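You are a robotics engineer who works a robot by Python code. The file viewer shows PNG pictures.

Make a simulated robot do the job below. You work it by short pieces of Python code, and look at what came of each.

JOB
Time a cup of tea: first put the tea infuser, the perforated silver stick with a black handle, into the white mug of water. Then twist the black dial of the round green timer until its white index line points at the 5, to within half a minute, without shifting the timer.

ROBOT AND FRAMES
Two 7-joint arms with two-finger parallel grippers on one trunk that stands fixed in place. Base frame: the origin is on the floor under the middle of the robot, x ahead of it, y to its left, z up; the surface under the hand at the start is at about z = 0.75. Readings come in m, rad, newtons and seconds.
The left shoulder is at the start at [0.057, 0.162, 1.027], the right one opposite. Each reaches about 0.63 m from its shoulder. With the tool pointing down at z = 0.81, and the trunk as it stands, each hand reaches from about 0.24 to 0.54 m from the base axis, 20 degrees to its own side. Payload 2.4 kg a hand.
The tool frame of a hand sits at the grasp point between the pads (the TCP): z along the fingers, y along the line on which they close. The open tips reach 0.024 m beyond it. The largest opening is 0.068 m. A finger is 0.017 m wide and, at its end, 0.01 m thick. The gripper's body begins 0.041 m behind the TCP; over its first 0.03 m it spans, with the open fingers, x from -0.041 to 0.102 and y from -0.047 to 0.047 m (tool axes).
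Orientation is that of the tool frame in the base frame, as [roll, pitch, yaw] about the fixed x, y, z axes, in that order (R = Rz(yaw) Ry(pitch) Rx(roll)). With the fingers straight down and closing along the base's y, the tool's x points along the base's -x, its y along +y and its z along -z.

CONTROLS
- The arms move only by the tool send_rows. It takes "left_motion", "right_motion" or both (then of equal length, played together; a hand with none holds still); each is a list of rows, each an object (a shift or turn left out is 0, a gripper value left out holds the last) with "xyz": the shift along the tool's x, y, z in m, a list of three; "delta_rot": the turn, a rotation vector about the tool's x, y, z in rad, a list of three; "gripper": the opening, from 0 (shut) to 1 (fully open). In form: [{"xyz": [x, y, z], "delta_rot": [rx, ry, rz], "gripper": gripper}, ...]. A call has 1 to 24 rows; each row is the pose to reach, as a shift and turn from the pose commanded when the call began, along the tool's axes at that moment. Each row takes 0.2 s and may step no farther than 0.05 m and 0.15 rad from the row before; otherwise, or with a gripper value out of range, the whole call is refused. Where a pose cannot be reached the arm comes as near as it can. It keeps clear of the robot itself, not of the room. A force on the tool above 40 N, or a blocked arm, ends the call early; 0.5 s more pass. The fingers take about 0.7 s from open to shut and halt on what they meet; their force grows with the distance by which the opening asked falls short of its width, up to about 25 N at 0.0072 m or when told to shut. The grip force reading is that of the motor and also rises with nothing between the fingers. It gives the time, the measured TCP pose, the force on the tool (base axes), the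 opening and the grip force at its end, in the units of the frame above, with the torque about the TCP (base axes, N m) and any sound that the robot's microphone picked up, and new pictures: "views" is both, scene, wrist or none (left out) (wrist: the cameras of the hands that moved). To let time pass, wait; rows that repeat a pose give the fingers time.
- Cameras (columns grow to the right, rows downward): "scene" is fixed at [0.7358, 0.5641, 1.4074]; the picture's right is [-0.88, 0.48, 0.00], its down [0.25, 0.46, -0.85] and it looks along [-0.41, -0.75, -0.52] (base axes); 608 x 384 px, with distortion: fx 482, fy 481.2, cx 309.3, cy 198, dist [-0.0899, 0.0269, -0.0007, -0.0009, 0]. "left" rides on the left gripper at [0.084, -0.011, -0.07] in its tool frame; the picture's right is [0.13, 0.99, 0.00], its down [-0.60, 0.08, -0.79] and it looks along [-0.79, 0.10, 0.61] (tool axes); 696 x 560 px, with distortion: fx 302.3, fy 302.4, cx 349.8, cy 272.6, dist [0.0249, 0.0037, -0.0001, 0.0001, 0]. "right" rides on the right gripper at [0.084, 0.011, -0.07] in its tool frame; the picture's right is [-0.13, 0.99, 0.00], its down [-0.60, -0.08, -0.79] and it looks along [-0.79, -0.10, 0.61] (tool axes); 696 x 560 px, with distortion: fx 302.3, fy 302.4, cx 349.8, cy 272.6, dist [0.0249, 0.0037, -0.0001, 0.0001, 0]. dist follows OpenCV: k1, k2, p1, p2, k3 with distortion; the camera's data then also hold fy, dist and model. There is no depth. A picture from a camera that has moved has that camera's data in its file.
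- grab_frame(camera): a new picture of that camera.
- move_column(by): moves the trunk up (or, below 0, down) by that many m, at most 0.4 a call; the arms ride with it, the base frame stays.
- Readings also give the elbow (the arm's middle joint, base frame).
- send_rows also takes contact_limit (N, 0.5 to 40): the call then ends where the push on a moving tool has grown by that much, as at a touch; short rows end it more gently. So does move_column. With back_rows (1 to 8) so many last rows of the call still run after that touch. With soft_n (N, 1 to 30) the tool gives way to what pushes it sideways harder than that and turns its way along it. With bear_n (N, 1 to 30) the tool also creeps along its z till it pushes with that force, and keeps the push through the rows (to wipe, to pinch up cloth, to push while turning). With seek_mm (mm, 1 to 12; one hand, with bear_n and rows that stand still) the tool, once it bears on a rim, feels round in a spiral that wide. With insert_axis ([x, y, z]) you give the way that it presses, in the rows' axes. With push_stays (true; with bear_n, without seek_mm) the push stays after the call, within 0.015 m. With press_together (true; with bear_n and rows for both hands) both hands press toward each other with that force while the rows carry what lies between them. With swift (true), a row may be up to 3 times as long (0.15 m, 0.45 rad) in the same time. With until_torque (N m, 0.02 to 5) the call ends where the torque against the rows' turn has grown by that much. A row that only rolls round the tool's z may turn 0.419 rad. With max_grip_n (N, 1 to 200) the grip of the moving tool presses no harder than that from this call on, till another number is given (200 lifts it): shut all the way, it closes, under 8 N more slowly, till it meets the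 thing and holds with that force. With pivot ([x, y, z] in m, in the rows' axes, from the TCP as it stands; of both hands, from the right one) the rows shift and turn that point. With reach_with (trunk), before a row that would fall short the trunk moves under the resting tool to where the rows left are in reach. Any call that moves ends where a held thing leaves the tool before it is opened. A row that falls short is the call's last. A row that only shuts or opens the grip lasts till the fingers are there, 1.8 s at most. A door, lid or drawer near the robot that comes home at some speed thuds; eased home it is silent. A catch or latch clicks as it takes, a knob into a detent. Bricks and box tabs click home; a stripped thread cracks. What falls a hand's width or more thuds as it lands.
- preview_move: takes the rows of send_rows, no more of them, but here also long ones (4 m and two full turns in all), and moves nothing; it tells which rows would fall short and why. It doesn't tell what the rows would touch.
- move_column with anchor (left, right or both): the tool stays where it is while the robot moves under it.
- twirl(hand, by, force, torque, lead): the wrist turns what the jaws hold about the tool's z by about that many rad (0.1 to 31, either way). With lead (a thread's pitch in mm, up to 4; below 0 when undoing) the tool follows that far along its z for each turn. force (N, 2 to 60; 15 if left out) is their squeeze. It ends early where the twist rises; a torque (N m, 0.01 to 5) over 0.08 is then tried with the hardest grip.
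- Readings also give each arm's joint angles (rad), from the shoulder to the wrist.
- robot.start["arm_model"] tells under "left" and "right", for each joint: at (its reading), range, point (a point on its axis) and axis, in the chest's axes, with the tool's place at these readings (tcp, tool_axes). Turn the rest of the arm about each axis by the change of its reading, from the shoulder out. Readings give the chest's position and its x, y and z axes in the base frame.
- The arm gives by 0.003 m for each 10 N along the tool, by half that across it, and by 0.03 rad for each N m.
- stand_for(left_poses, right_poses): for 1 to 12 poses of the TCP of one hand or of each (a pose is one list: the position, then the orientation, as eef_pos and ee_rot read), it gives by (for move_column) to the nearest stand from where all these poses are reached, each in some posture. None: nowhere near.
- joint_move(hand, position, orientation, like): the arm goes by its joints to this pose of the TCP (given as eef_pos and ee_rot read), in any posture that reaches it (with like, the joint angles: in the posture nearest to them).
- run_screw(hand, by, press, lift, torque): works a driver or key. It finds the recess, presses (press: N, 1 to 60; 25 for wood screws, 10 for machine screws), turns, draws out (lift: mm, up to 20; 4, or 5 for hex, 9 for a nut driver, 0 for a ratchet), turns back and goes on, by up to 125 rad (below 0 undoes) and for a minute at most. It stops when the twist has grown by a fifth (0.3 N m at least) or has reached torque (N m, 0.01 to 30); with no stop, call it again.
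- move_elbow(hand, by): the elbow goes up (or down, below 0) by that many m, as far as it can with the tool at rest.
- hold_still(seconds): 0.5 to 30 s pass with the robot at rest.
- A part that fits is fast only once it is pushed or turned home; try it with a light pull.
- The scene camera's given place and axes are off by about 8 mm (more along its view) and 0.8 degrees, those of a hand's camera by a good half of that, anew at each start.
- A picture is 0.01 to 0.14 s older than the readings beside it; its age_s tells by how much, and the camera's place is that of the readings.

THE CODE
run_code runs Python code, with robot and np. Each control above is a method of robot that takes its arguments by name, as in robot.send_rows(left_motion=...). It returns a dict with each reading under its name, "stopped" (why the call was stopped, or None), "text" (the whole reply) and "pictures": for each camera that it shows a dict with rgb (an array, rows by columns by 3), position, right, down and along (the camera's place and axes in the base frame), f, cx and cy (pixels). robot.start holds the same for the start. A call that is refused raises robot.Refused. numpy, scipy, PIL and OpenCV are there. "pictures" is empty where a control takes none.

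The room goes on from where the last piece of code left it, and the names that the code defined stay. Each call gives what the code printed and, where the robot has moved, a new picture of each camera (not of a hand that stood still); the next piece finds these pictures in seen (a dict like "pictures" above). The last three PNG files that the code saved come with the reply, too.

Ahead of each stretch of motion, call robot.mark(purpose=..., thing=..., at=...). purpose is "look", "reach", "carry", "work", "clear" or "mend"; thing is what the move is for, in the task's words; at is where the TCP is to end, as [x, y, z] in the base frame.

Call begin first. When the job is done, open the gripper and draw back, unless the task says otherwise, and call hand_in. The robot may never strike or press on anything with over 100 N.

Request:
begin()

```text
The code runs in /workdir/runs/start0.
time: 0.0
left_eef_pos: [0.3091, 0.2922, 1.0325]
left_ee_rot: [-3.141, -0.001, 3.14]
left_wrist_force: [-0.2, -0.2, -0.7]
left_ft_torque: [0.02, -0.01, 0.0]
left_finger_gap: 0.0681
left_finger_force: 0.0
left_joint angles: [0.042, 2.149, 0.405, 1.791, 2.19, -1.67, 0.405]
left_elbow: [0.0981, 0.3557, 1.1632]
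right_eef_pos: [0.2434, -0.2188, 1.0856]
right_ee_rot: [-3.139, -0.001, 3.141]
right_wrist_force: [0.5, 0.2, -0.3]
right_ft_torque: [0.0, -0.01, -0.01]
right_finger_gap: 0.068
right_finger_force: 0.1
right_joint angles: [2.909, 1.115, -1.923, 1.988, 2.351, -2.014, 0.963]
right_elbow: [0.1145, -0.3664, 1.1417]
trunk travel left (down, up): [-0.242, 0.607]
chest position: [0.0408, -0.0004, 1.0288]
chest axes: [[0.9877, 0.0, -0.1561], [0.0, 1.0, -0.0002], [0.1561, 0.0002, 0.9877]]
at 0 s; pictures: scene, right, left
```

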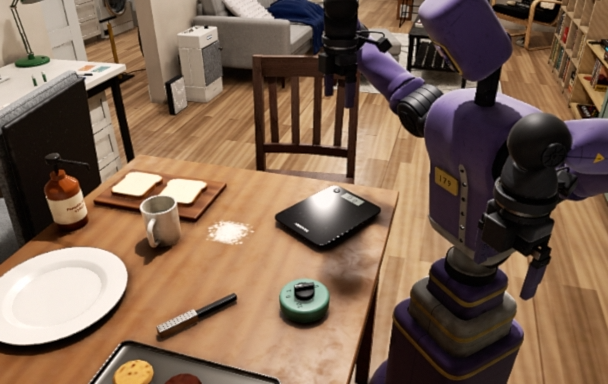

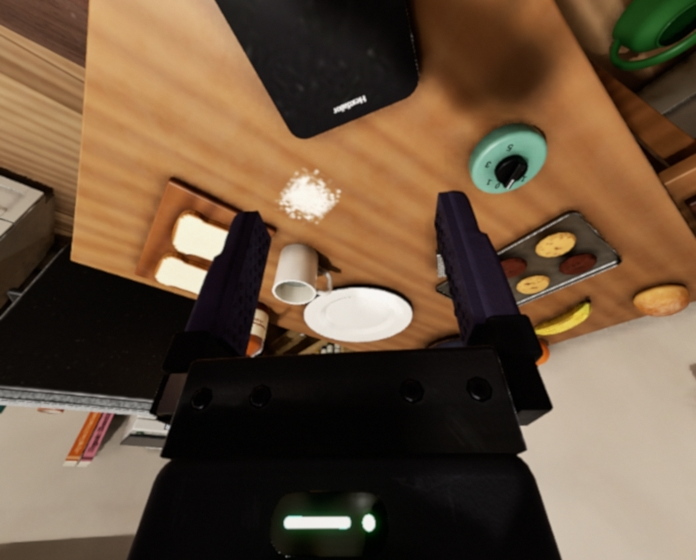

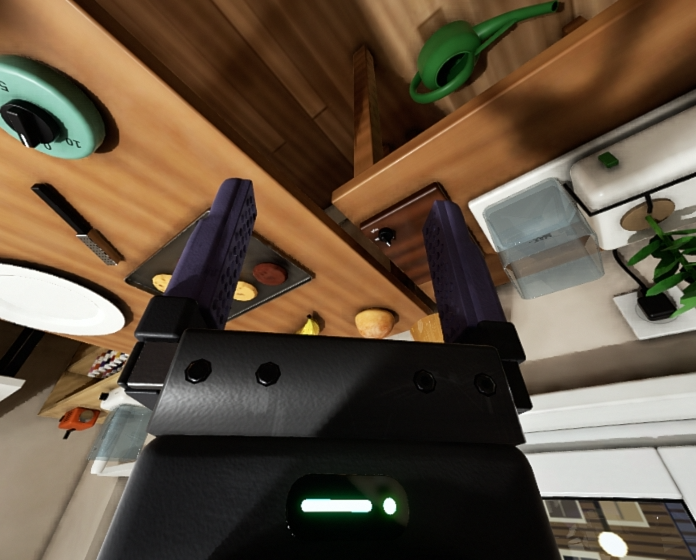

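```python
import cv2, json
from PIL import Image
s=robot.start
print(s.keys())
for k,v in s['pictures'].items():
    print(k,{a:b for a,b in v.items() if a!='rgb'})
print(s['arm_model'])
P0=s['pictures']
def crop(p,box,sc,name):
    im=Image.fromarray(p['rgb']).crop(box)
    im=im.resize((int(im.width*sc),int(im.height*sc)),Image.BICUBIC); im.save(name)
crop(P0['scene'],(120,170,360,350),5,'a.png')
crop(P0['right'],(260,100,570,330),4,'b.png')
crop(P0['left'],(0,40,200,290),4,'c.png')
```

```text
dict_keys(['stopped', 'text', 'time', 'left_eef_pos', 'left_ee_rot', 'left_wrist_force', 'left_ft_torque', 'left_finger_gap', 'left_finger_force', 'left_joint angles', 'left_elbow', 'right_eef_pos', 'right_ee_rot', 'right_wrist_force', 'right_ft_torque', 'right_finger_gap', 'right_finger_force', 'right_joint angles', 'right_elbow', 'trunk travel left (down, up)', 'chest position', 'chest axes', 'pictures', 'arm_model'])
scene {'position': array([0.7358, 0.5641, 1.4074]), 'right': array([-0.8757,  0.4829,  0.    ]), 'down': array([ 0.2517,  0.4565, -0.8534]), 'along': array([-0.4121, -0.7473, -0.5213]), 'f': 482.0, 'cx': 309.3, 'cy': 198.0, 'fy': 481.2, 'dist': array([-0.0899,  0.0269, -0.0007, -0.0009,  0.    ]), 'model': 'radial', 'age_s': 0.037}
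right {'position': array([ 0.1579, -0.2081,  1.1567]), 'right': array([ 0.131 ,  0.9913, -0.0022]), 'down': array([ 0.6037, -0.0779,  0.7934]), 'along': array([ 0.7864, -0.1053, -0.6086]), 'f': 302.3, 'cx': 349.8, 'cy': 272.6, 'fy': 302.4, 'dist': array([ 0.0249,  0.0037, -0.0001,  0.0001,  0.    ]), 'model': 'radial', 'age_s': 0.047}
left {'position': array([0.2251, 0.2802, 1.1029]), 'right': array([-0.1282,  0.9917, -0.0011]), 'down': array([0.6053, 0.0791, 0.7921]), 'along': array([ 0.7856,  0.1009, -0.6104]), 'f': 302.3, 'cx': 349.8, 'cy': 272.6, 'fy': 302.4, 'dist': array([ 0.0249,  0.0037, -0.0001,  0.0001,  0.    ]), 'model': 'radial', 'age_s': 0.026}
{'left': {'at': [0.04171, 2.1478, 0.40457, 1.79088, 2.19004, -1.67028, 0.40527], 'range': [[-1.15192, 2.96706], [-0.40143, 2.56563], [-2.56563, 2.56563], [0.03491, 2.51327], [-2.86234, 2.86234], [-2.00713, 2.00713], [-3.00197, 3.00197]], 'point': [[0.016, 0.1009, -0.0001], [0.016, 0.1621, -0.0001], [0.0142, 0.2222, 0.039], [0.0337, 0.3569, 0.14], [0.1009, 0.3493, 0.1733], [0.2341, 0.2904, 0.2098], [0.2428, 0.2904, 0.1555]], 'axis': [[0.0, -1.0, -0.0002], [0.999, 0.0, 0.0456], [0.0249, -0.838, -0.5451], [0.4283, 0.5017, -0.7516], [-0.887, 0.3925, -0.2434], [-0.3893, -0.9189, -0.063], [-0.1591, -0.0002, 0.9873]], 'slides': [False, False, False, False, False, False, False], 'tcp': [0.2605, 0.2905, 0.046], 'tool_axes': [[-0.9873, 0.0001, -0.1591], [0.0001, 1.0, 0.0003], [0.1591, 0.0002, -0.9873]]}, 'right': {'at': [2.90981, 1.11457, -1.92335, 1.98863, 2.35096, -2.01394, 0.9629], 'range': [[-1.15192, 2.96706], [-0.40143, 2.56563], [-2.56563, 2.56563], [0.03491, 2.51327], [-2.86234, 2.86234], [-2.00713, 2.00713], [-3.00197, 3.00197]], 'point': [[0.016, -0.1013, -0.0001], [0.016, -0.1624, -0.0002], [0.0232, -0.2268, 0.0306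], [0.0536, -0.3663, 0.1219], [0.0928, -0.331, 0.1758], [0.159, -0.2196, 0.2516], [0.1677, -0.2196, 0.1973]], 'axis': [[0.0, -1.0, -0.0002], [0.9742, 0.0001, -0.2259], [0.0995, -0.8978, 0.429], [-0.8442, 0.152, 0.514], [0.4409, 0.7421, 0.5048], [0.8104, -0.5709, 0.1315], [0.1595, -0.001, -0.9872]], 'slides': [False, False, False, False, False, False, False], 'tcp': [0.1854, -0.2197, 0.0877], 'tool_axes': [[-0.9872, -0.0002, -0.1595], [-0.0001, 1.0, -0.001], [0.1595, -0.001, -0.9872]]}}
at 0 s; pictures: a.png, b.png, c.png
```

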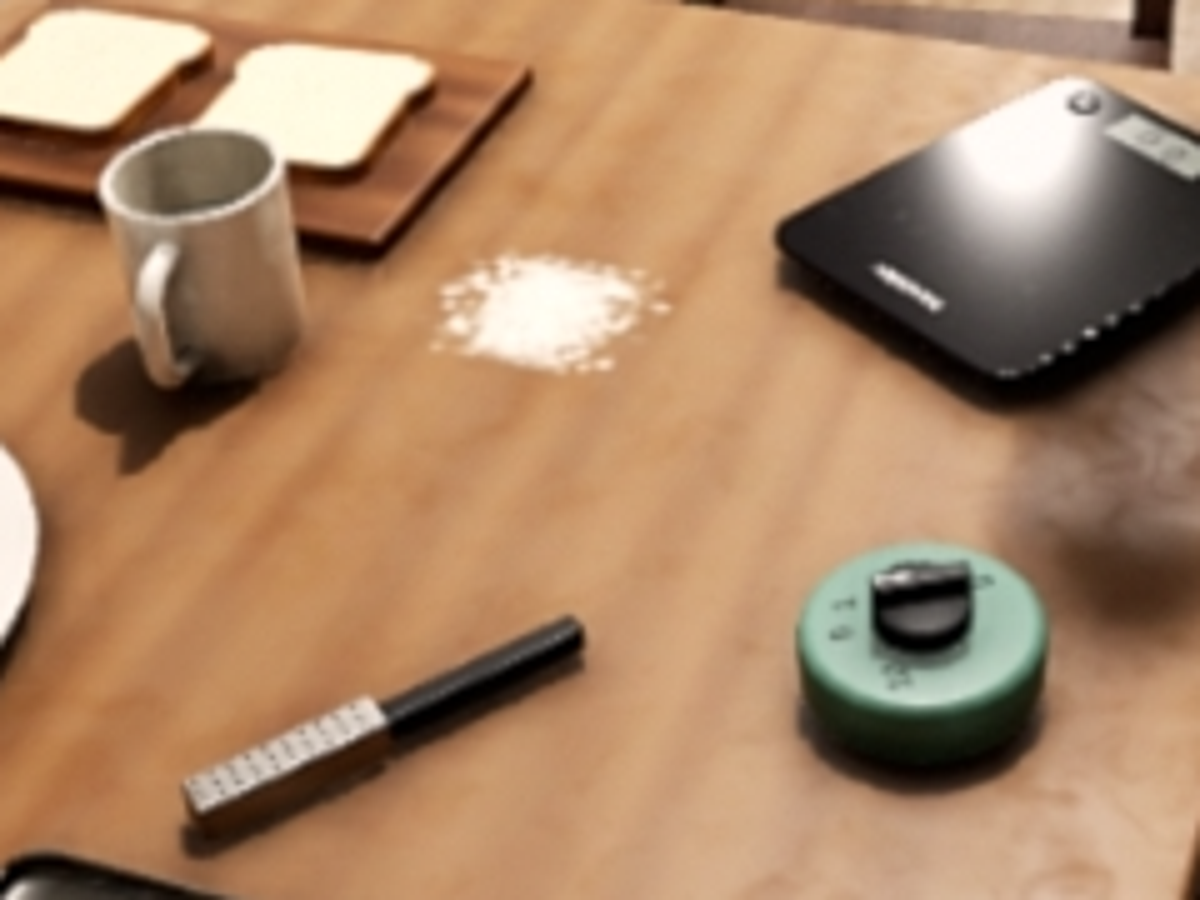

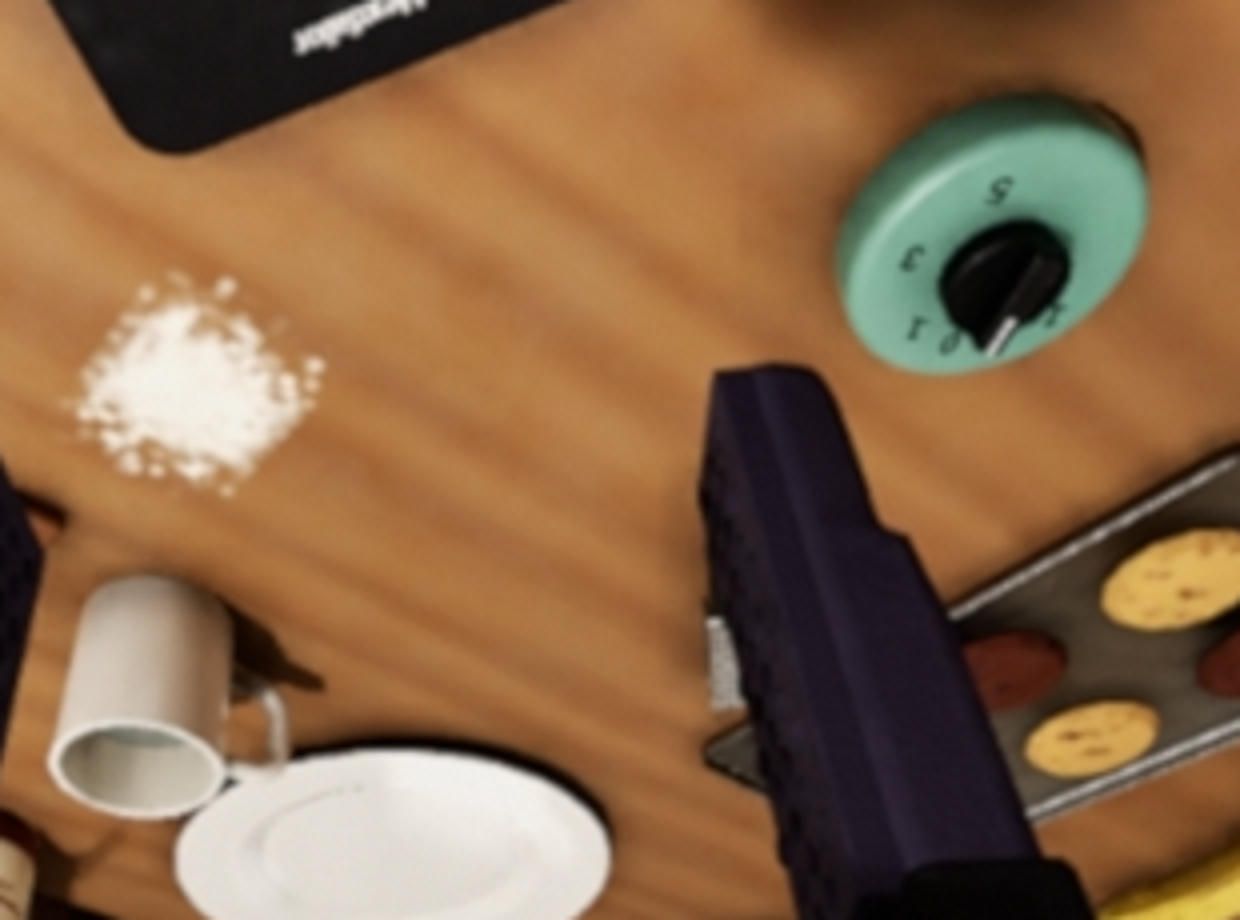

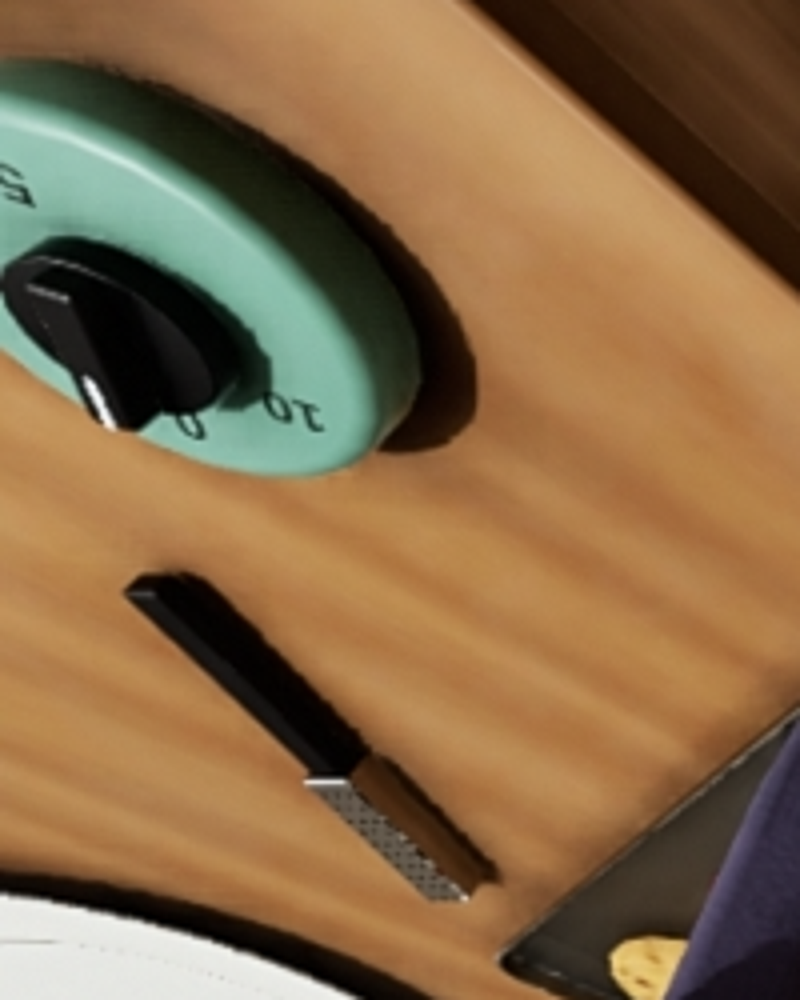

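```python
from scipy.spatial.transform import Rotation as Ro
def Kof(p): return np.array([[p['f'],0,p['cx']],[0,p.get('fy',p['f']),p['cy']],[0,0,1.]])
def Rc(p): return np.array([p['right'],p['down'],p['along']]).T
def ray(p,u,v):
    n=cv2.undistortPoints(np.array([[[u,v]]],float),Kof(p),np.array(p['dist'],float))[0,0]
    d=Rc(p)@np.array([n[0],n[1],1.]); return np.array(p['position'],float),d/np.linalg.norm(d)
def onz(p,u,v,z):
    o,d=ray(p,u,v); return o+d*(z-o[2])/d[2]
def proj(p,X):
    X=np.atleast_2d(X).astype(float); Xc=(X-p['position'])@Rc(p)
    return cv2.projectPoints(Xc,np.zeros(3),np.zeros(3),Kof(p),np.array(p['dist'],float))[0][:,0]
def tri(*obs):
    A=np.zeros((3,3));b=np.zeros(3);rs=[]
    for p,u,v in obs:
        o,d=ray(p,u,v);M=np.eye(3)-np.outer(d,d);A+=M;b+=M@o;rs.append((o,M))
    X=np.linalg.solve(A,b); return X.round(4),[round(float(np.linalg.norm(M@(X-o))),4) for o,M in rs]
def un(box,sc,x,y): return box[0]+(x+.5)/sc-.5, box[1]+(y+.5)/sc-.5
S=lambda x,y:(P0['scene'],*un((120,170),5,x,y))
Rr=lambda x,y:(P0['right'],*un((260,100),4,x,y))
L=lambda x,y:(P0['left'],*un((0,40),4,x,y))
np.set_printoptions(precision=4,suppress=True)
print('5',tri(S(984,583),Rr(1000,190),L(12,186)))
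print('0',tri(S(842,633),Rr(950,342),L(190,424)))
print('10',tri(S(897,676),L(293,410)))
print('1',tri(S(845,605),Rr(917,328)))
print('index tip',tri(S(876,580),Rr(990,354),L(112,428)))
print('mug rim',tri(S(192,172),Rr(138,768)))
print('sugar',tri(S(548,310),Rr(192,388)))
print('handle end top',tri(S(577,622),L(140,594)))
print('silver start top',tri(S(376,708),L(326,781)))
print('silver end top',tri(S(192,797),L(448,900)))
print('silver end top',tri(S(192,797),L(448,900),Rr(725,706)))
for z in (.75,.765): print(onz(*S(577,622),z),onz(*S(192,797),z),onz(*L(140,594),z),onz(*L(448,900),z))
```

```text
5 (array([ 0.3943, -0.0306,  0.7876]), [0.0046, 0.0038, 0.0057])
0 (array([ 0.4533, -0.0315,  0.7872]), [0.0049, 0.0034, 0.0064])
10 (array([0.4437, 0.0002, 0.7878]), [0.0052, 0.0052])
1 (array([ 0.4441, -0.0475,  0.7914]), [0.0013, 0.0013])
index tip (array([ 0.4408, -0.0282,  0.8108]), [0.0047, 0.0037, 0.0062])
mug rim (array([ 0.5977, -0.3693,  0.8509]), [0.001, 0.001])
sugar (array([ 0.4598, -0.3179,  0.7626]), [0.0007, 0.0007])
handle end top (array([ 0.5301, -0.0983,  0.7722]), [0.0053, 0.0053])
silver start top (array([ 0.6124, -0.087 ,  0.7747]), [0.0057, 0.0057])
silver end top (array([ 0.683 , -0.0764,  0.7745]), [0.005, 0.005])
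silver end top (array([ 0.6863, -0.082 ,  0.772 ]), [0.0047, 0.0073, 0.0051])
[ 0.5214 -0.1293  0.75  ] [ 0.6806 -0.1086  0.75  ] [ 0.547  -0.1152  0.75  ] [ 0.712  -0.0951  0.75  ]
[ 0.5263 -0.1135  0.765 ] [ 0.6819 -0.0933  0.765 ] [ 0.5333 -0.0984  0.765 ] [ 0.6913 -0.0792  0.765 ]
at 0 s; pictures: none, as the robot has not moved
```

```python
from scipy.optimize import least_squares
AM=s['arm_model']
CH=(np.array(s['chest position']),np.array(s['chest axes']).T)
def fk(h,q,ch=None,pts=False):
    ch=ch or CH; m=AM[h]; R=np.eye(3); t=np.zeros(3); P=[]
    for i in range(7):
        a=np.array(m['axis'][i]);a=a/np.linalg.norm(a);p=np.array(m['point'][i])
        P.append(ch[0]+ch[1]@(R@p+t))
        Ri=Ro.from_rotvec(a*(q[i]-m['at'][i])).as_matrix()
        t=R@(p-Ri@p)+t; R=R@Ri
    X=ch[0]+ch[1]@(R@np.array(m['tcp'])+t); RR=ch[1]@R@np.array(m['tool_axes']).T
    return (X,RR,np.array(P)) if pts else (X,RR)
for h in('left','right'):
    print(fk(h,s[h+'_joint angles'],pts=True),s[h+'_eef_pos'])
def ik(h,X,R,q0,ch=None,w=0.01):
    rg=np.array(AM[h]['range']); q0=np.clip(q0,rg[:,0]+1e-3,rg[:,1]-1e-3)
    def f(q):
        x,r=fk(h,q,ch); return np.r_[(x-X)*10,Ro.from_matrix(r@R.T).as_rotvec()*2,w*(q-q0)]
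    o=least_squares(f,q0,bounds=(rg[:,0],rg[:,1]),max_nfev=60)
    return o.x,np.linalg.norm(o.fun[:3])/10,np.linalg.norm(o.fun[3:6])/2
def Rzx(z,x):
    z=np.array(z,float);z/=np.linalg.norm(z);x=np.array(x,float);x-=z*(x@z);x/=np.linalg.norm(x)
    return np.array([x,np.cross(z,x),z]).T
def pose(X,R): return [float(a) for a in X]+[float(a) for a in Ro.from_matrix(R).as_euler('xyz')]
u=np.array([np.cos(.14),np.sin(.14),0]); up=np.array([0,0,1.])
G=np.array([.56,-.096,.78]); M=np.array([.598,-.369,0])
for tilt in (0,10,20,30,45):
    t=np.radians(tilt); z=u*np.sin(t)-up*np.cos(t)
    for sg in(-1,1):
        R=Rzx(z,sg*u)
        print(tilt,sg,robot.stand_for(right_poses=[pose(G,R)])['text'])
```

```text
(array([0.3053, 0.29  , 1.0338]), array([[-1.    ,  0.0009,  0.0039],
       [ 0.0008,  1.    ,  0.0011],
       [-0.0039,  0.0012, -1.    ]]), array([[0.0566, 0.1005, 1.0262],
       [0.0566, 0.1617, 1.0262],
       [0.0609, 0.2218, 1.0651],
       [0.0959, 0.3564, 1.162 ],
       [0.1675, 0.3487, 1.1844],
       [0.3047, 0.2897, 1.1997],
       [0.3049, 0.2898, 1.1447]])) [0.3091, 0.2922, 1.0325]
(array([ 0.2377, -0.2201,  1.0865]), array([[-1.    ,  0.0002,  0.003 ],
       [ 0.0003,  1.    , -0.0003],
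       [-0.003 , -0.0003, -1.    ]]), array([[ 0.0566, -0.1017,  1.0262],
       [ 0.0566, -0.1628,  1.0261],
       [ 0.0685, -0.2272,  1.0554],
       [ 0.1128, -0.3667,  1.1408],
       [ 0.16  , -0.3315,  1.1879],
       [ 0.2373, -0.2202,  1.2525],
       [ 0.2374, -0.2201,  1.1975]])) [0.2434, -0.2188, 1.0856]
0 -1 by: None
0 1 by: None
10 -1 by: None
10 1 by: None
20 -1 by: -0.2
20 1 by: -0.2
30 -1 by: -0.2
30 1 by: -0.2
45 -1 by: -0.1
45 1 by: -0.1
at 0 s; pictures: scene
```

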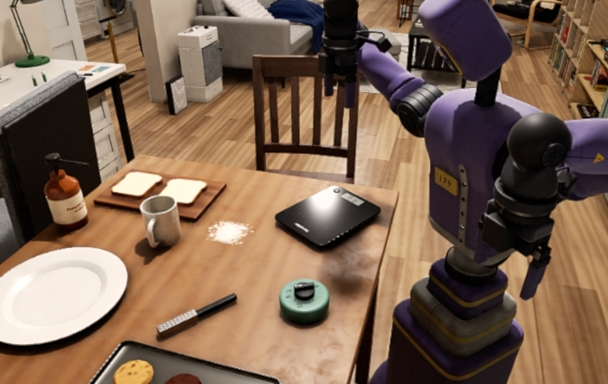

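```python
def cur(h,r): return np.array(r[h+'_eef_pos']),Ro.from_euler('xyz',r[h+'_ee_rot']).as_matrix()
def row(X0,R0,X,R,g=None):
    d={'xyz':[float(a) for a in R0.T@(np.array(X)-X0)],'delta_rot':[float(a) for a in Ro.from_matrix(R0.T@R).as_rotvec()]}
    if g is not None: d['gripper']=float(g)
    return d
X0,R0=cur('right',s)
for gx in (0.55,0.56):
  G=np.array([gx,-.096,.78])
  for tilt in (15,20,25,30,35):
    t=np.radians(tilt); z=u*np.sin(t)-up*np.cos(t)
    R=Rzx(z,-u)
    r=robot.preview_move(right_motion=[row(X0,R0,G-z*.1,R),row(X0,R0,G,R)])
    q,e1,e2=ik('right',G,R,s['right_joint angles'])
    print(gx,tilt,r['text'],q,round(e1,4),round(e2,4))
print(r.keys())
```

```text
0.55 15 every row is in reach [ 1.6129 -0.0073 -2.1267  0.3049  2.0349 -1.0449  0.1508] 0.0003 0.0011
0.55 20 every row is in reach [ 1.6977  0.1527 -2.1341  0.6966  1.8652 -0.8712  0.4021] 0.0 0.0001
0.55 25 every row is in reach [ 1.7333  0.2248 -2.1587  0.8823  1.7197 -0.7512  0.5782] 0.0 0.0
0.55 30 every row is in reach [ 1.7515  0.2768 -2.1759  1.0165  1.5368 -0.6591  0.7661] 0.0 0.0
0.55 35 every row is in reach [ 1.7401  0.3288 -2.1491  1.1209  1.2908 -0.6151  0.9675] 0.0 0.0001
0.56 15 right hand would fall short: row 2 (row 2: the arm is stretched; short by 0.017 m and 0.0 rad; the last pose is in reach with the trunk moved by -0.05 m; with reach_with the robot looks for a place from which the rows are in reach) [ 1.5832 -0.0284 -2.0105  0.2312  1.9324 -1.0533  0.1165] 0.0064 0.0235
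0.56 20 every row is in reach [ 1.6404  0.0579 -2.1269  0.4563  1.9629 -0.9169  0.2465] 0.0001 0.0003
0.56 25 every row is in reach [ 1.6985  0.1698 -2.1495  0.7365  1.8024 -0.7694  0.4635] 0.0 0.0001
0.56 30 every row is in reach [ 1.728   0.2315 -2.1777  0.9     1.6329 -0.6578  0.6576] 0.0 0.0
0.56 35 every row is in reach [ 1.7335  0.282  -2.1766  1.0198  1.4017 -0.5865  0.8724] 0.0 0.0
dict_keys(['stopped', 'text', 'every row is in reach', 'pictures'])
at 0 s; pictures: scene
```

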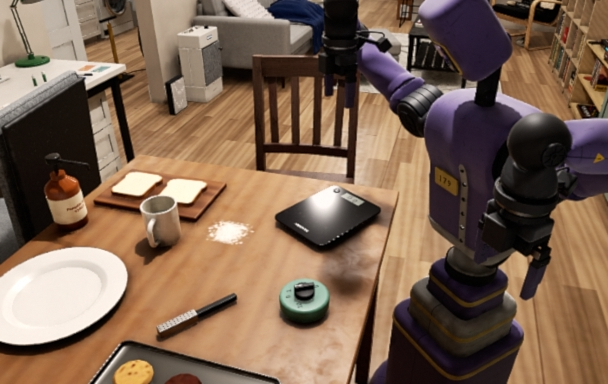

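```python
def avg(cam,n=6):
    ps=[robot.grab_frame(camera=cam)['pictures'][cam] for _ in range(n)]
    p=dict(ps[-1]); p['rgb']=np.mean([q['rgb'].astype(float) for q in ps],0).round().astype(np.uint8); return p
A0={c:avg(c) for c in('scene','left','right')}
from PIL import ImageDraw
def show(p,box,sc,name,curves=(),gam=1.0):
    a=(255*(p['rgb']/255.)**gam).astype(np.uint8)
    im=Image.fromarray(a).crop(box); im=im.resize((int(im.width*sc),int(im.height*sc)),Image.BICUBIC)
    d=ImageDraw.Draw(im)
    for c in curves:
        uv=(proj(p,c)-np.array(box[:2])+.5)*sc-.5
        if len(uv)==1: d.ellipse([uv[0,0]-3,uv[0,1]-3,uv[0,0]+3,uv[0,1]+3],outline=(255,0,0))
        else: d.line([tuple(x) for x in uv],fill=(255,0,0),width=1)
    im.save(name)
show(A0['scene'],(0,130,420,384),3.5,'a.png')
show(A0['right'],(50,0,696,380),2.3,'b.png')
show(A0['left'],(0,0,420,380),3,'c.png')
```

```text
at 0 s; pictures: a.png, b.png, c.png
```

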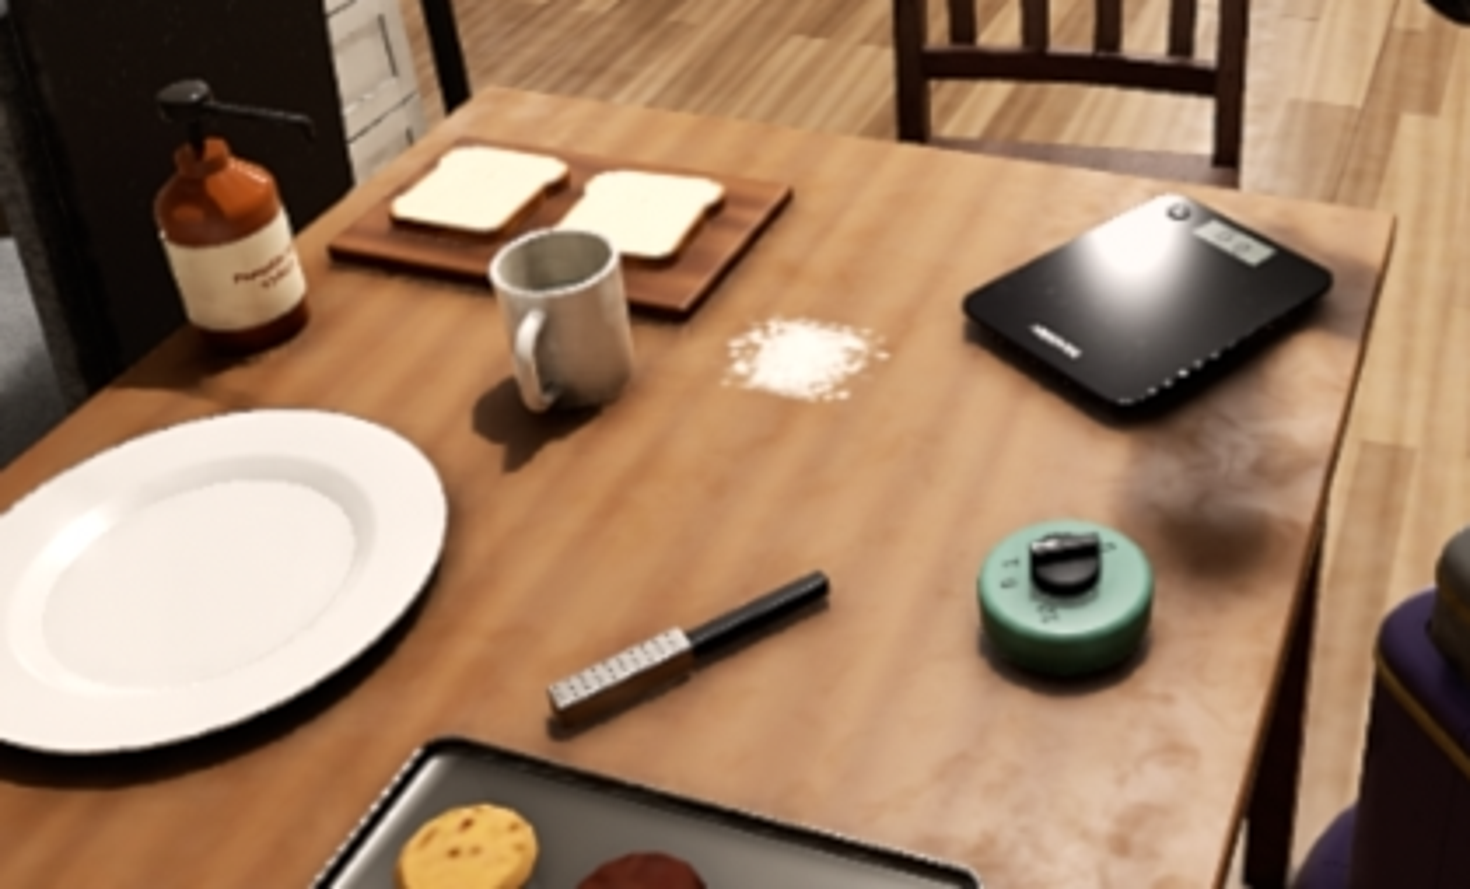

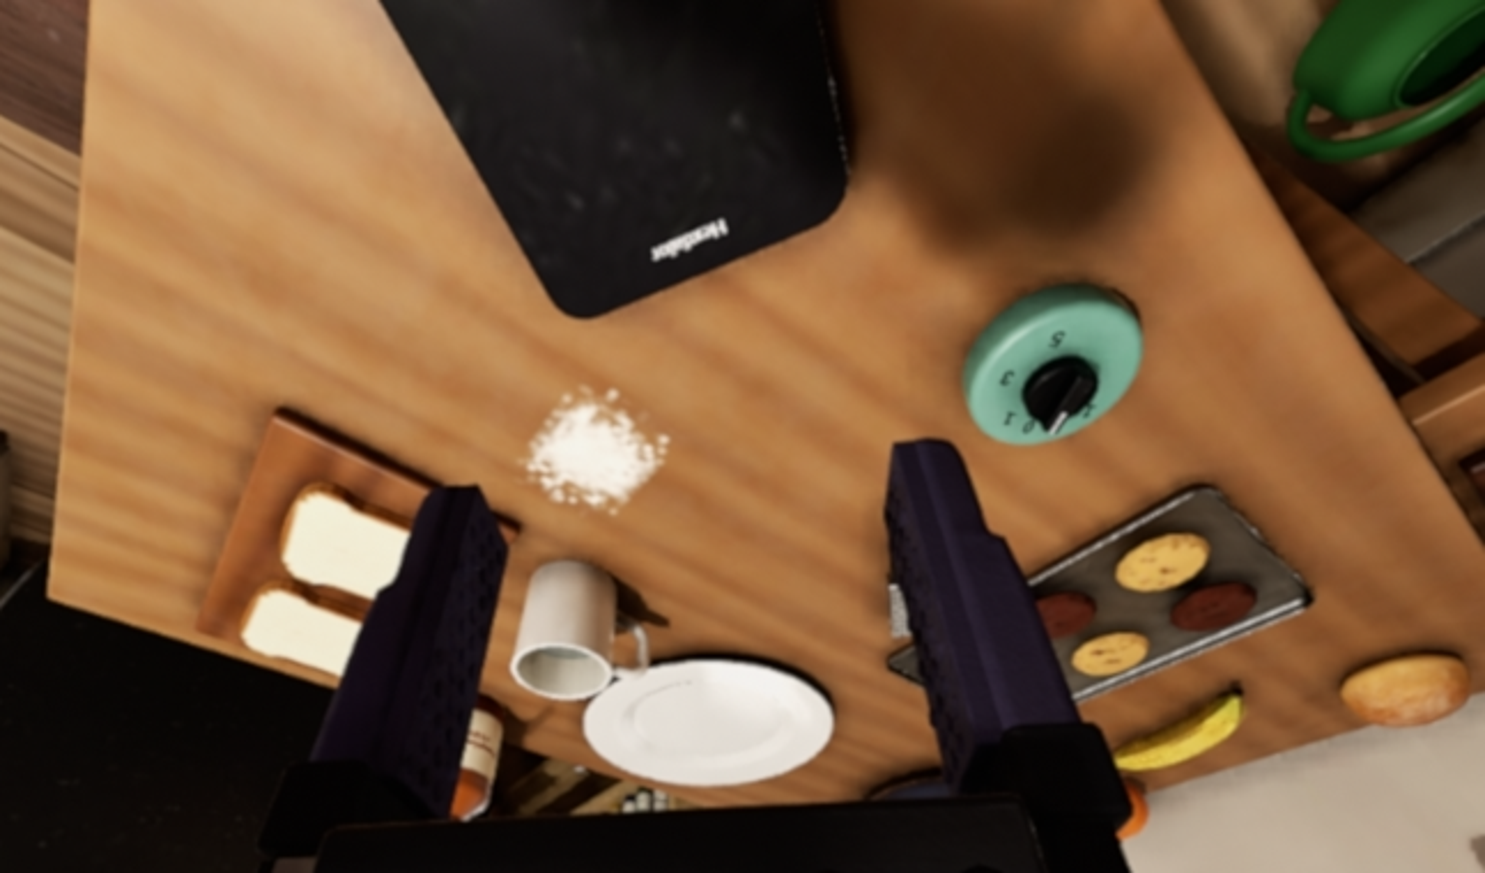

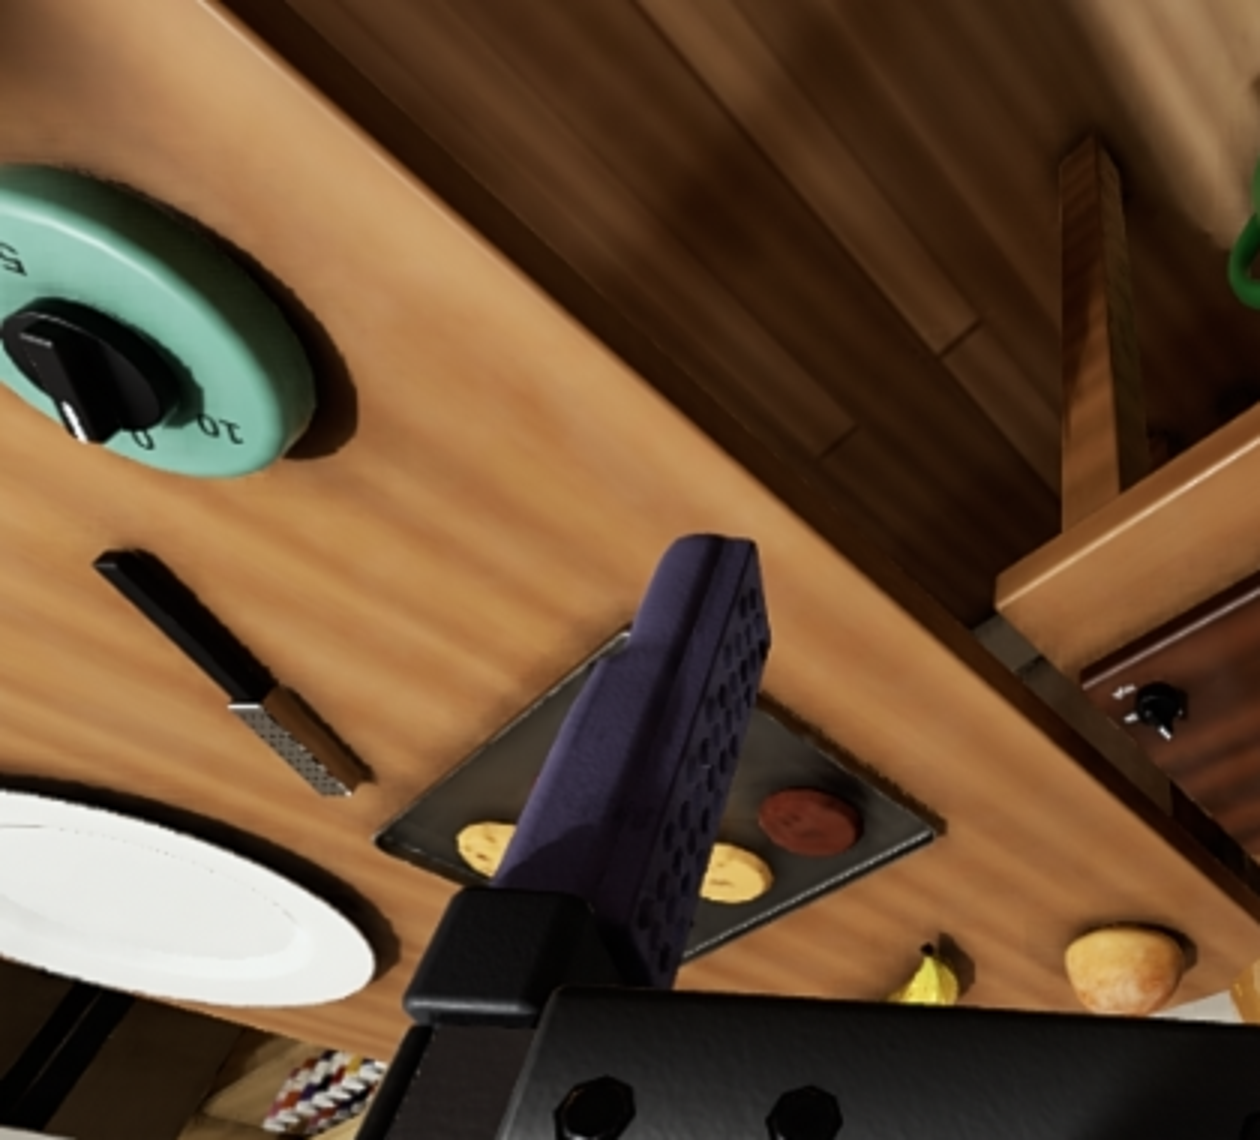

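```python
def tipc(h,r,gap=None):
    X,R=cur(h,r); g=(gap or r[h+'_finger_gap'])/2; out=[]
    for sg in(-1,1):
        out.append(np.array([X+R@np.array(v) for v in [(.0085,sg*g,-.03),(.0085,sg*g,.024),(-.0085,sg*g,.024),(-.0085,sg*g,-.03)]]))
    return out
show(A0['right'],(150,170,560,470),3.5,'a.png',tipc('right',s),gam=.5)
show(A0['left'],(120,160,550,460),3.5,'b.png',tipc('left',s),gam=.5)
show(A0['scene'],(300,30,400,130),7,'c1.png',tipc('right',s),gam=.6)
show(A0['scene'],(480,220,580,320),7,'c2.png',tipc('left',s),gam=.6)
def hcat(fs,name):
    ims=[Image.open(f) for f in fs]; W=sum(i.width for i in ims);H=max(i.height for i in ims)
    o=Image.new('RGB',(W,H));x=0
    for i in ims:o.paste(i,(x,0));x+=i.width
    o.save(name)
    import os
    for f in fs: os.remove(f)
hcat(['c1.png','c2.png'],'c.png')
```

```text
at 0 s; pictures: a.png, b.png, c.png
```

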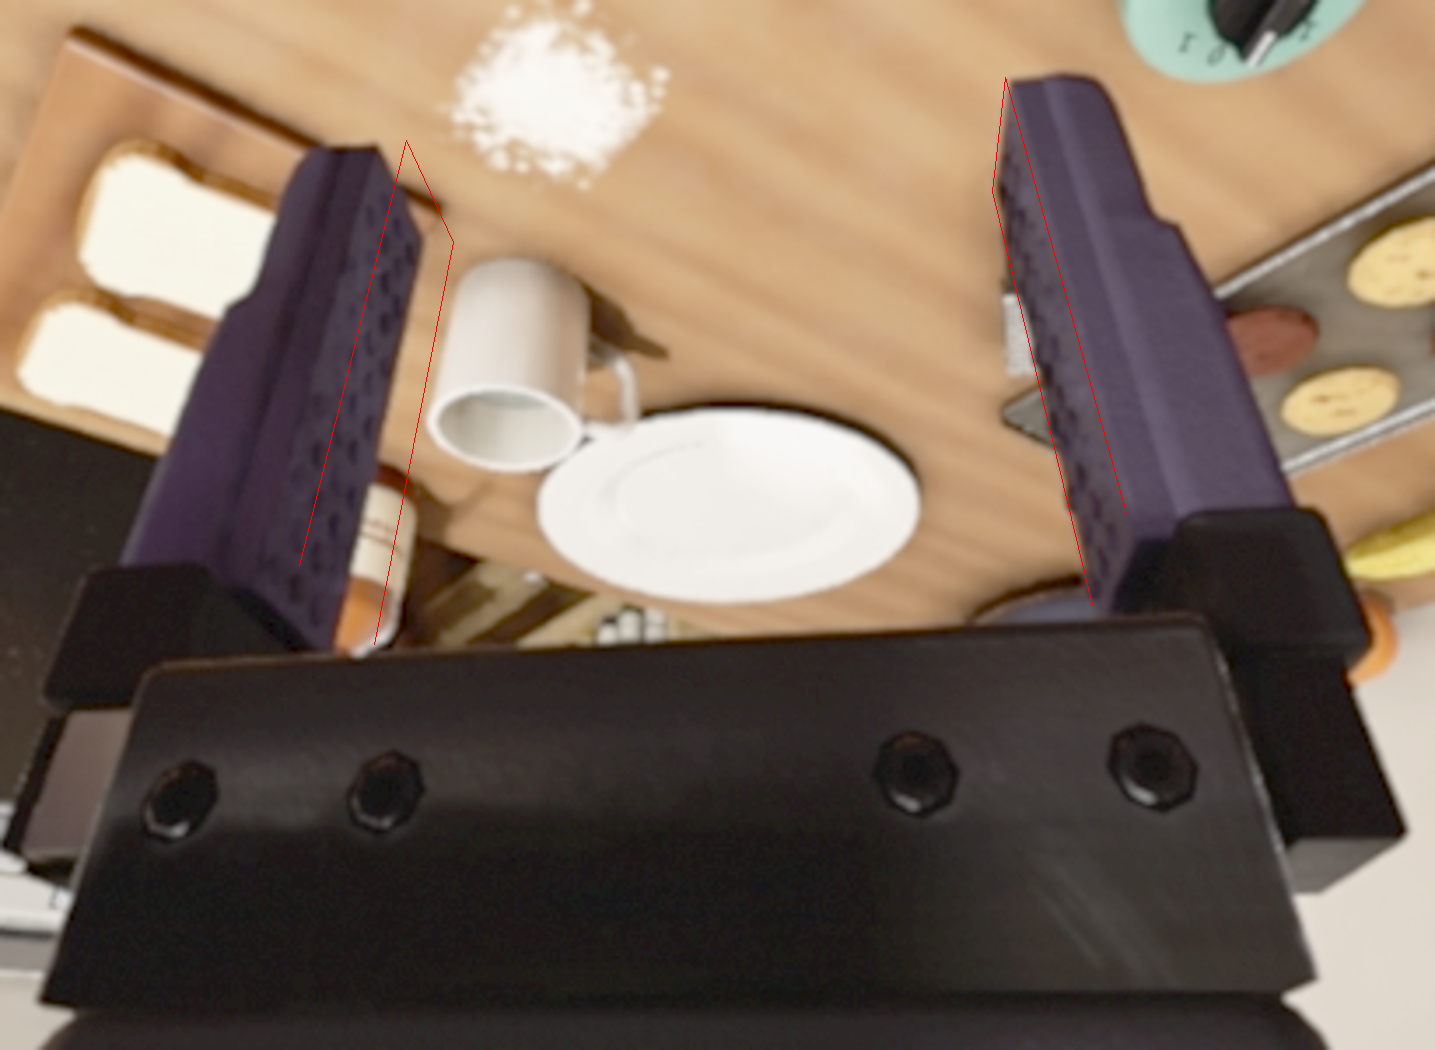

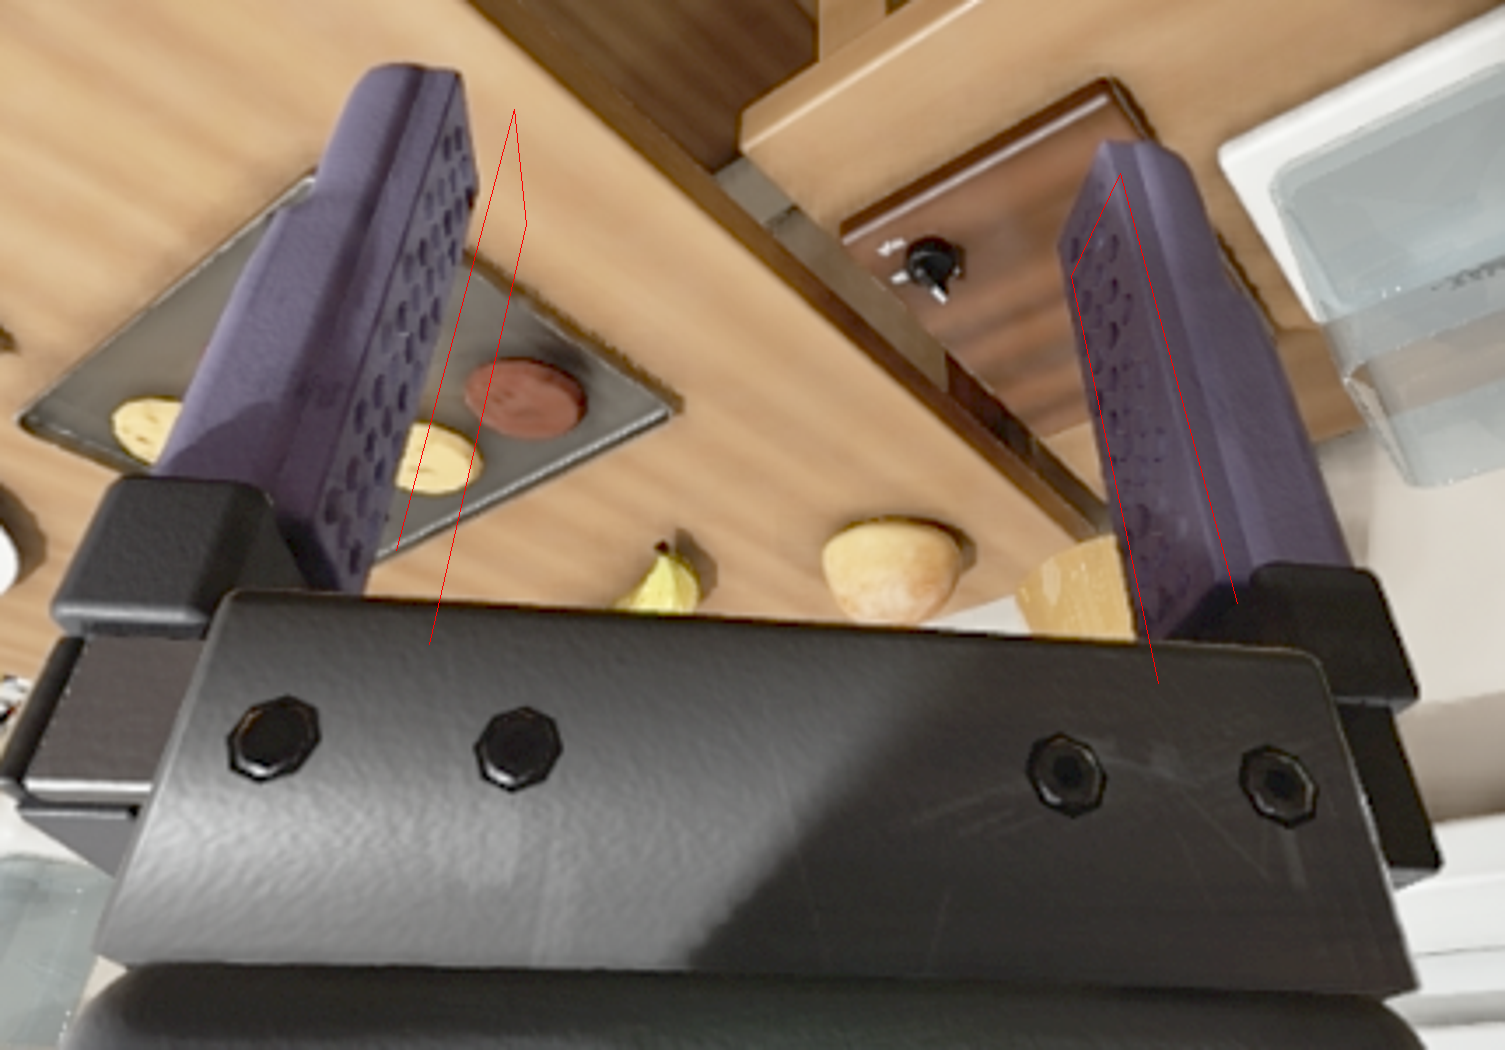

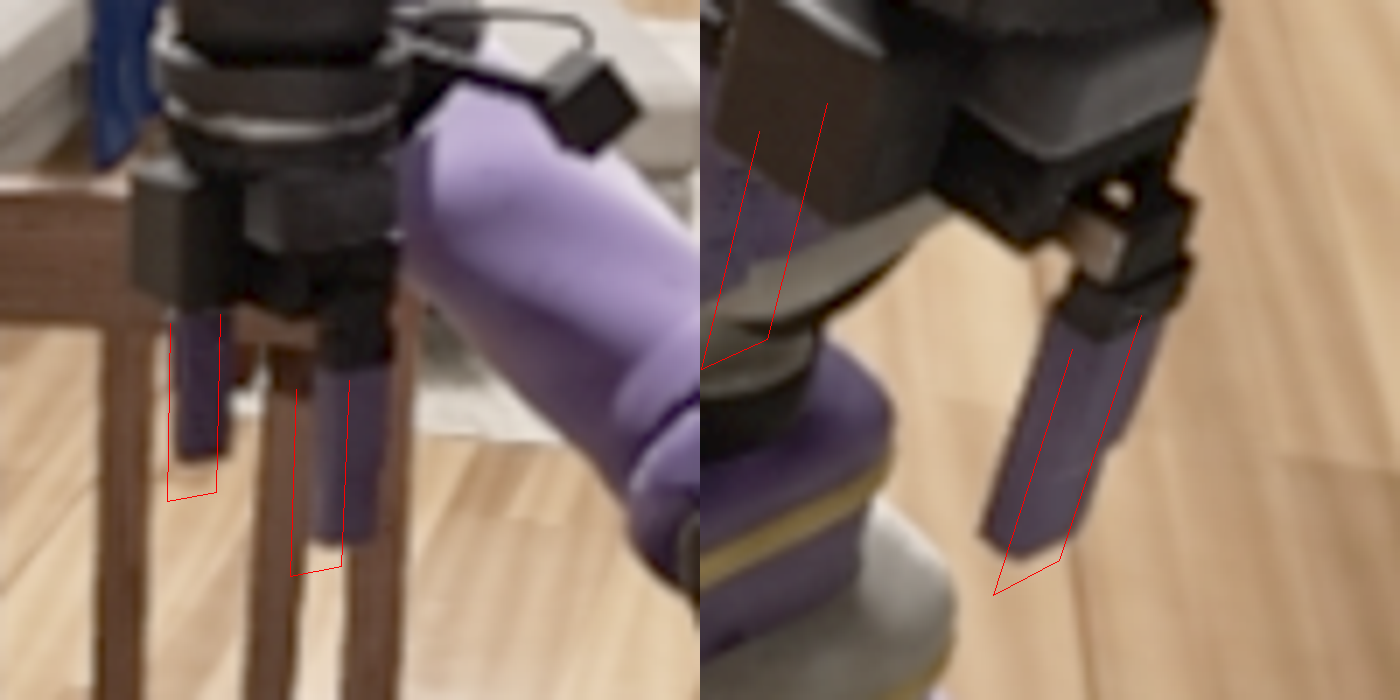

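```python
VIEWS={'s0':('scene',A0['scene'],None),'r0':('right',A0['right'],cur('right',s)),'l0':('left',A0['left'],cur('left',s))}
OBS=[] # (view,name,u,v,sigma)
def add(view,box,sc,d,sig=0.7):
    for k,(x,y) in d.items(): OBS.append((view,k,*un(box,sc,x,y),sig))
add('s0',(120,170),5,{'n5':(984,583),'n0':(842,633),'n10':(897,676),'n1':(845,605),'idx':(876,580),'mug':(192,172),'hend':(577,622),'sstart':(376,708),'send':(192,797)})
add('r0',(260,100),4,{'n5':(1000,190),'n0':(950,342),'n1':(917,328),'idx':(990,354),'mug':(138,769)})
add('l0',(0,40),4,{'n5':(12,186),'n0':(190,424),'n10':(293,410),'idx':(112,428),'hend':(140,594),'sstart':(326,781),'send':(448,900)})
add('s0',(0,130),3.5,{'tc':(488,88),'b1':(792,187),'b2':(686,310),'logo':(1056,342),'tray':(436,738),'ck':(468,850),'gr1':(885,355),'gr2':(843,396)},1.0)
add('r0',(50,0),2.3,{'tc':(47,597),'b1':(277,414),'b2':(517,533),'logo':(690,241),'tray':(890,663),'ck':(1110,655)},1.0)
add('l0',(0,0),3,{'tray':(378,843),'ck2':(808,823),'ban':(927,948),'tray2':(935,833)},1.0)
add('r0',(50,0),2.3,{'ck2':(1215,608),'ban':(1238,689),'tray2':(1308,600)},1.0)
OBS=[o for o in OBS if o[1] not in('gr1','gr2')]
TOBS=[] # (view, toolpoint, sign, u,v, toolpose,sig)
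def addt(view,box,sc,d,tp=None,sig=.7):
    for (k,sg),(x,y) in d.items(): TOBS.append((view,k,sg,*un(box,sc,x,y),tp or VIEWS[view][2],sig))
addt('r0',(150,170),3.5,{('ta',-1):(376,147),('tb',-1):(422,240),('ta',1):(1011,81),('tb',1):(999,186),('so',-1):(180,801),('si',-1):(386,792),('si',1):(916,773),('so',1):(1153,767),('bc',-1):(39,1001),('bc',1):(1317,980)})
addt('l0',(120,160),3.5,{('ta',-1):(460,71),('tb',-1):(479,190),('ta',1):(1102,142),('tb',1):(1058,243),('so',-1):(273,738),('si',-1):(518,749),('si',1):(1066,774),('so',1):(1279,786),('bc',-1):(94,950),('bc',1):(1419,988)})
addt('s0',(300,30),7,{('ta',-1):(229,457),('tb',-1):(180,464)},cur('right',s),1.0)
addt('s0',(480,220),7,{('tb',1):(279,535)},cur('left',s),1.5)
TP0={'ta':([.0085,.035,.024],[.0007,.001,.0007]),'tb':([-.0085,.035,.024],[.0007,.001,.0007]),'so':([.015,.03,-.045],[.02]*3),'si':([.015,.017,-.045],[.02]*3),'bc':([.015,.037,-.06],[.02]*3)}
CORR={c:np.zeros(6) for c in('scene','left','right')}
def fix(p,cam,c=None):
    c=CORR[cam] if c is None else c; R=Rc(p); U,_,Vt=np.linalg.svd(R); R=U@Vt
    q=dict(p); q['position']=np.array(p['position'])+R@c[:3]; R=R@Ro.from_rotvec(c[3:]).as_matrix()
    q['right'],q['down'],q['along']=R.T; return q
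def BA(extra=None,verbose=True):
    global W,TPT
    names=sorted({o[1] for o in OBS if sum(1 for b in OBS if b[1]==o[1])>1}); tn=list(TP0); cams=list(CORR)
    x0=np.r_[np.concatenate([CORR[c] for c in cams]),np.concatenate([tri(*[(VIEWS[o[0]][1],o[2],o[3]) for o in OBS if o[1]==n])[0] for n in names]),np.concatenate([TP0[k][0] for k in tn])]
    def unp(x):
        C={c:x[6*i:6*i+6] for i,c in enumerate(cams)}; Wd={n:x[18+3*i:21+3*i] for i,n in enumerate(names)}
        b=18+3*len(names); T={n:x[b+3*i:b+3*i+3] for i,n in enumerate(tn)}; return C,Wd,T
    def f(x,lab=None):
        C,Wd,T=unp(x); V={k:fix(v[1],v[0],C[v[0]]) for k,v in VIEWS.items()}; r=[]
        for v,n,a,b,sg in OBS:
            if n in Wd:
                r.append((proj(V[v],Wd[n])[0]-(a,b))/sg)
                if lab is not None: lab.append((v,n,r[-1]*sg))
        for v,n,sn,a,b,tp,sg in TOBS:
            r.append((proj(V[v],tp[0]+tp[1]@(T[n]*[1,sn,1]))[0]-(a,b))/sg)
            if lab is not None: lab.append((v,n+str(sn),r[-1]*sg))
        for c in cams: r.append(C[c]/(np.array([.005,.005,.008,.009,.009,.009]) if c=='scene' else np.array([.003,.003,.004,.005,.005,.005])))
        for n in tn: r.append((T[n]-TP0[n][0])/TP0[n][1])
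        if extra: r.append(np.array(extra(Wd)))
        return np.concatenate(r)
    o=least_squares(f,x0,x_scale=.001,loss='soft_l1',f_scale=2); C,W,TPT=unp(o.x); CORR.update(C)
    sd=np.sqrt(np.diag(np.linalg.inv(o.jac.T@o.jac))); _,Ws,_=unp(sd)
    lab=[];f(o.x,lab)
    if verbose:
        print('cost',o.cost,CORR)
        for n in names: print(n,W[n],Ws[n])
        print(TPT); print([(a,b,c.round(1)) for a,b,c in lab if np.linalg.norm(c)>1.3])
BA()
```

```text
cost 87.68479742815049 {'scene': array([ 0.0047,  0.0068, -0.0098, -0.005 , -0.0104,  0.0003]), 'left': array([ 0.004 ,  0.0038,  0.0007, -0.0001, -0.0015, -0.0021]), 'right': array([ 0.0016, -0.    ,  0.0005,  0.0012,  0.0005, -0.0032])}
b1 [ 0.4043 -0.5169  0.7614] [0.0026 0.0038 0.004 ]
b2 [ 0.5276 -0.394   0.7624] [0.0027 0.0028 0.0033]
ban [0.8366 0.2682 0.764 ] [0.0063 0.0025 0.0041]
ck [0.7495 0.0839 0.8566] [0.0032 0.0026 0.0038]
ck2 [0.6987 0.1902 0.7591] [0.0041 0.0018 0.0034]
hend [ 0.5394 -0.0992  0.7646] [0.002  0.0019 0.0024]
idx [ 0.4472 -0.0258  0.8046] [0.0015 0.001  0.0016]
logo [ 0.3262 -0.2303  0.7681] [0.0018 0.0014 0.003 ]
mug [ 0.6104 -0.3713  0.8409] [0.0024 0.0023 0.0024]
n0 [ 0.4601 -0.0291  0.7805] [0.0016 0.001  0.0017]
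n1 [ 0.4522 -0.0425  0.7808] [0.0018 0.0012 0.0019]
n10 [0.4516 0.0006 0.7797] [0.0017 0.0015 0.0021]
n5 [ 0.4001 -0.0287  0.781 ] [0.0014 0.0009 0.0015]
send [ 0.6944 -0.0758  0.7679] [0.0025 0.0021 0.0027]
sstart [ 0.6229 -0.0868  0.7677] [0.0022 0.002  0.0025]
tc [ 0.5732 -0.8503  0.7442] [0.0038 0.0078 0.0049]
tray [ 0.7542 -0.0833  0.7595] [0.0029 0.002  0.0028]
tray2 [0.7055 0.2696 0.7534] [0.0045 0.0021 0.0036]
{'ta': array([0.0083, 0.0358, 0.0238]), 'tb': array([-0.0082,  0.036 ,  0.0243]), 'so': array([ 0.0192,  0.0298, -0.0517]), 'si': array([ 0.0189,  0.0164, -0.0517]), 'bc': array([ 0.0186,  0.0351, -0.0622])}
[('s0', 'ck', array([1.8, 1.1])), ('r0', 'ck', array([-1.6, 36.7])), ('s0', 'tb1', array([1.8, 0.3]))]
at 0 s; pictures: none, as the robot has not moved
```

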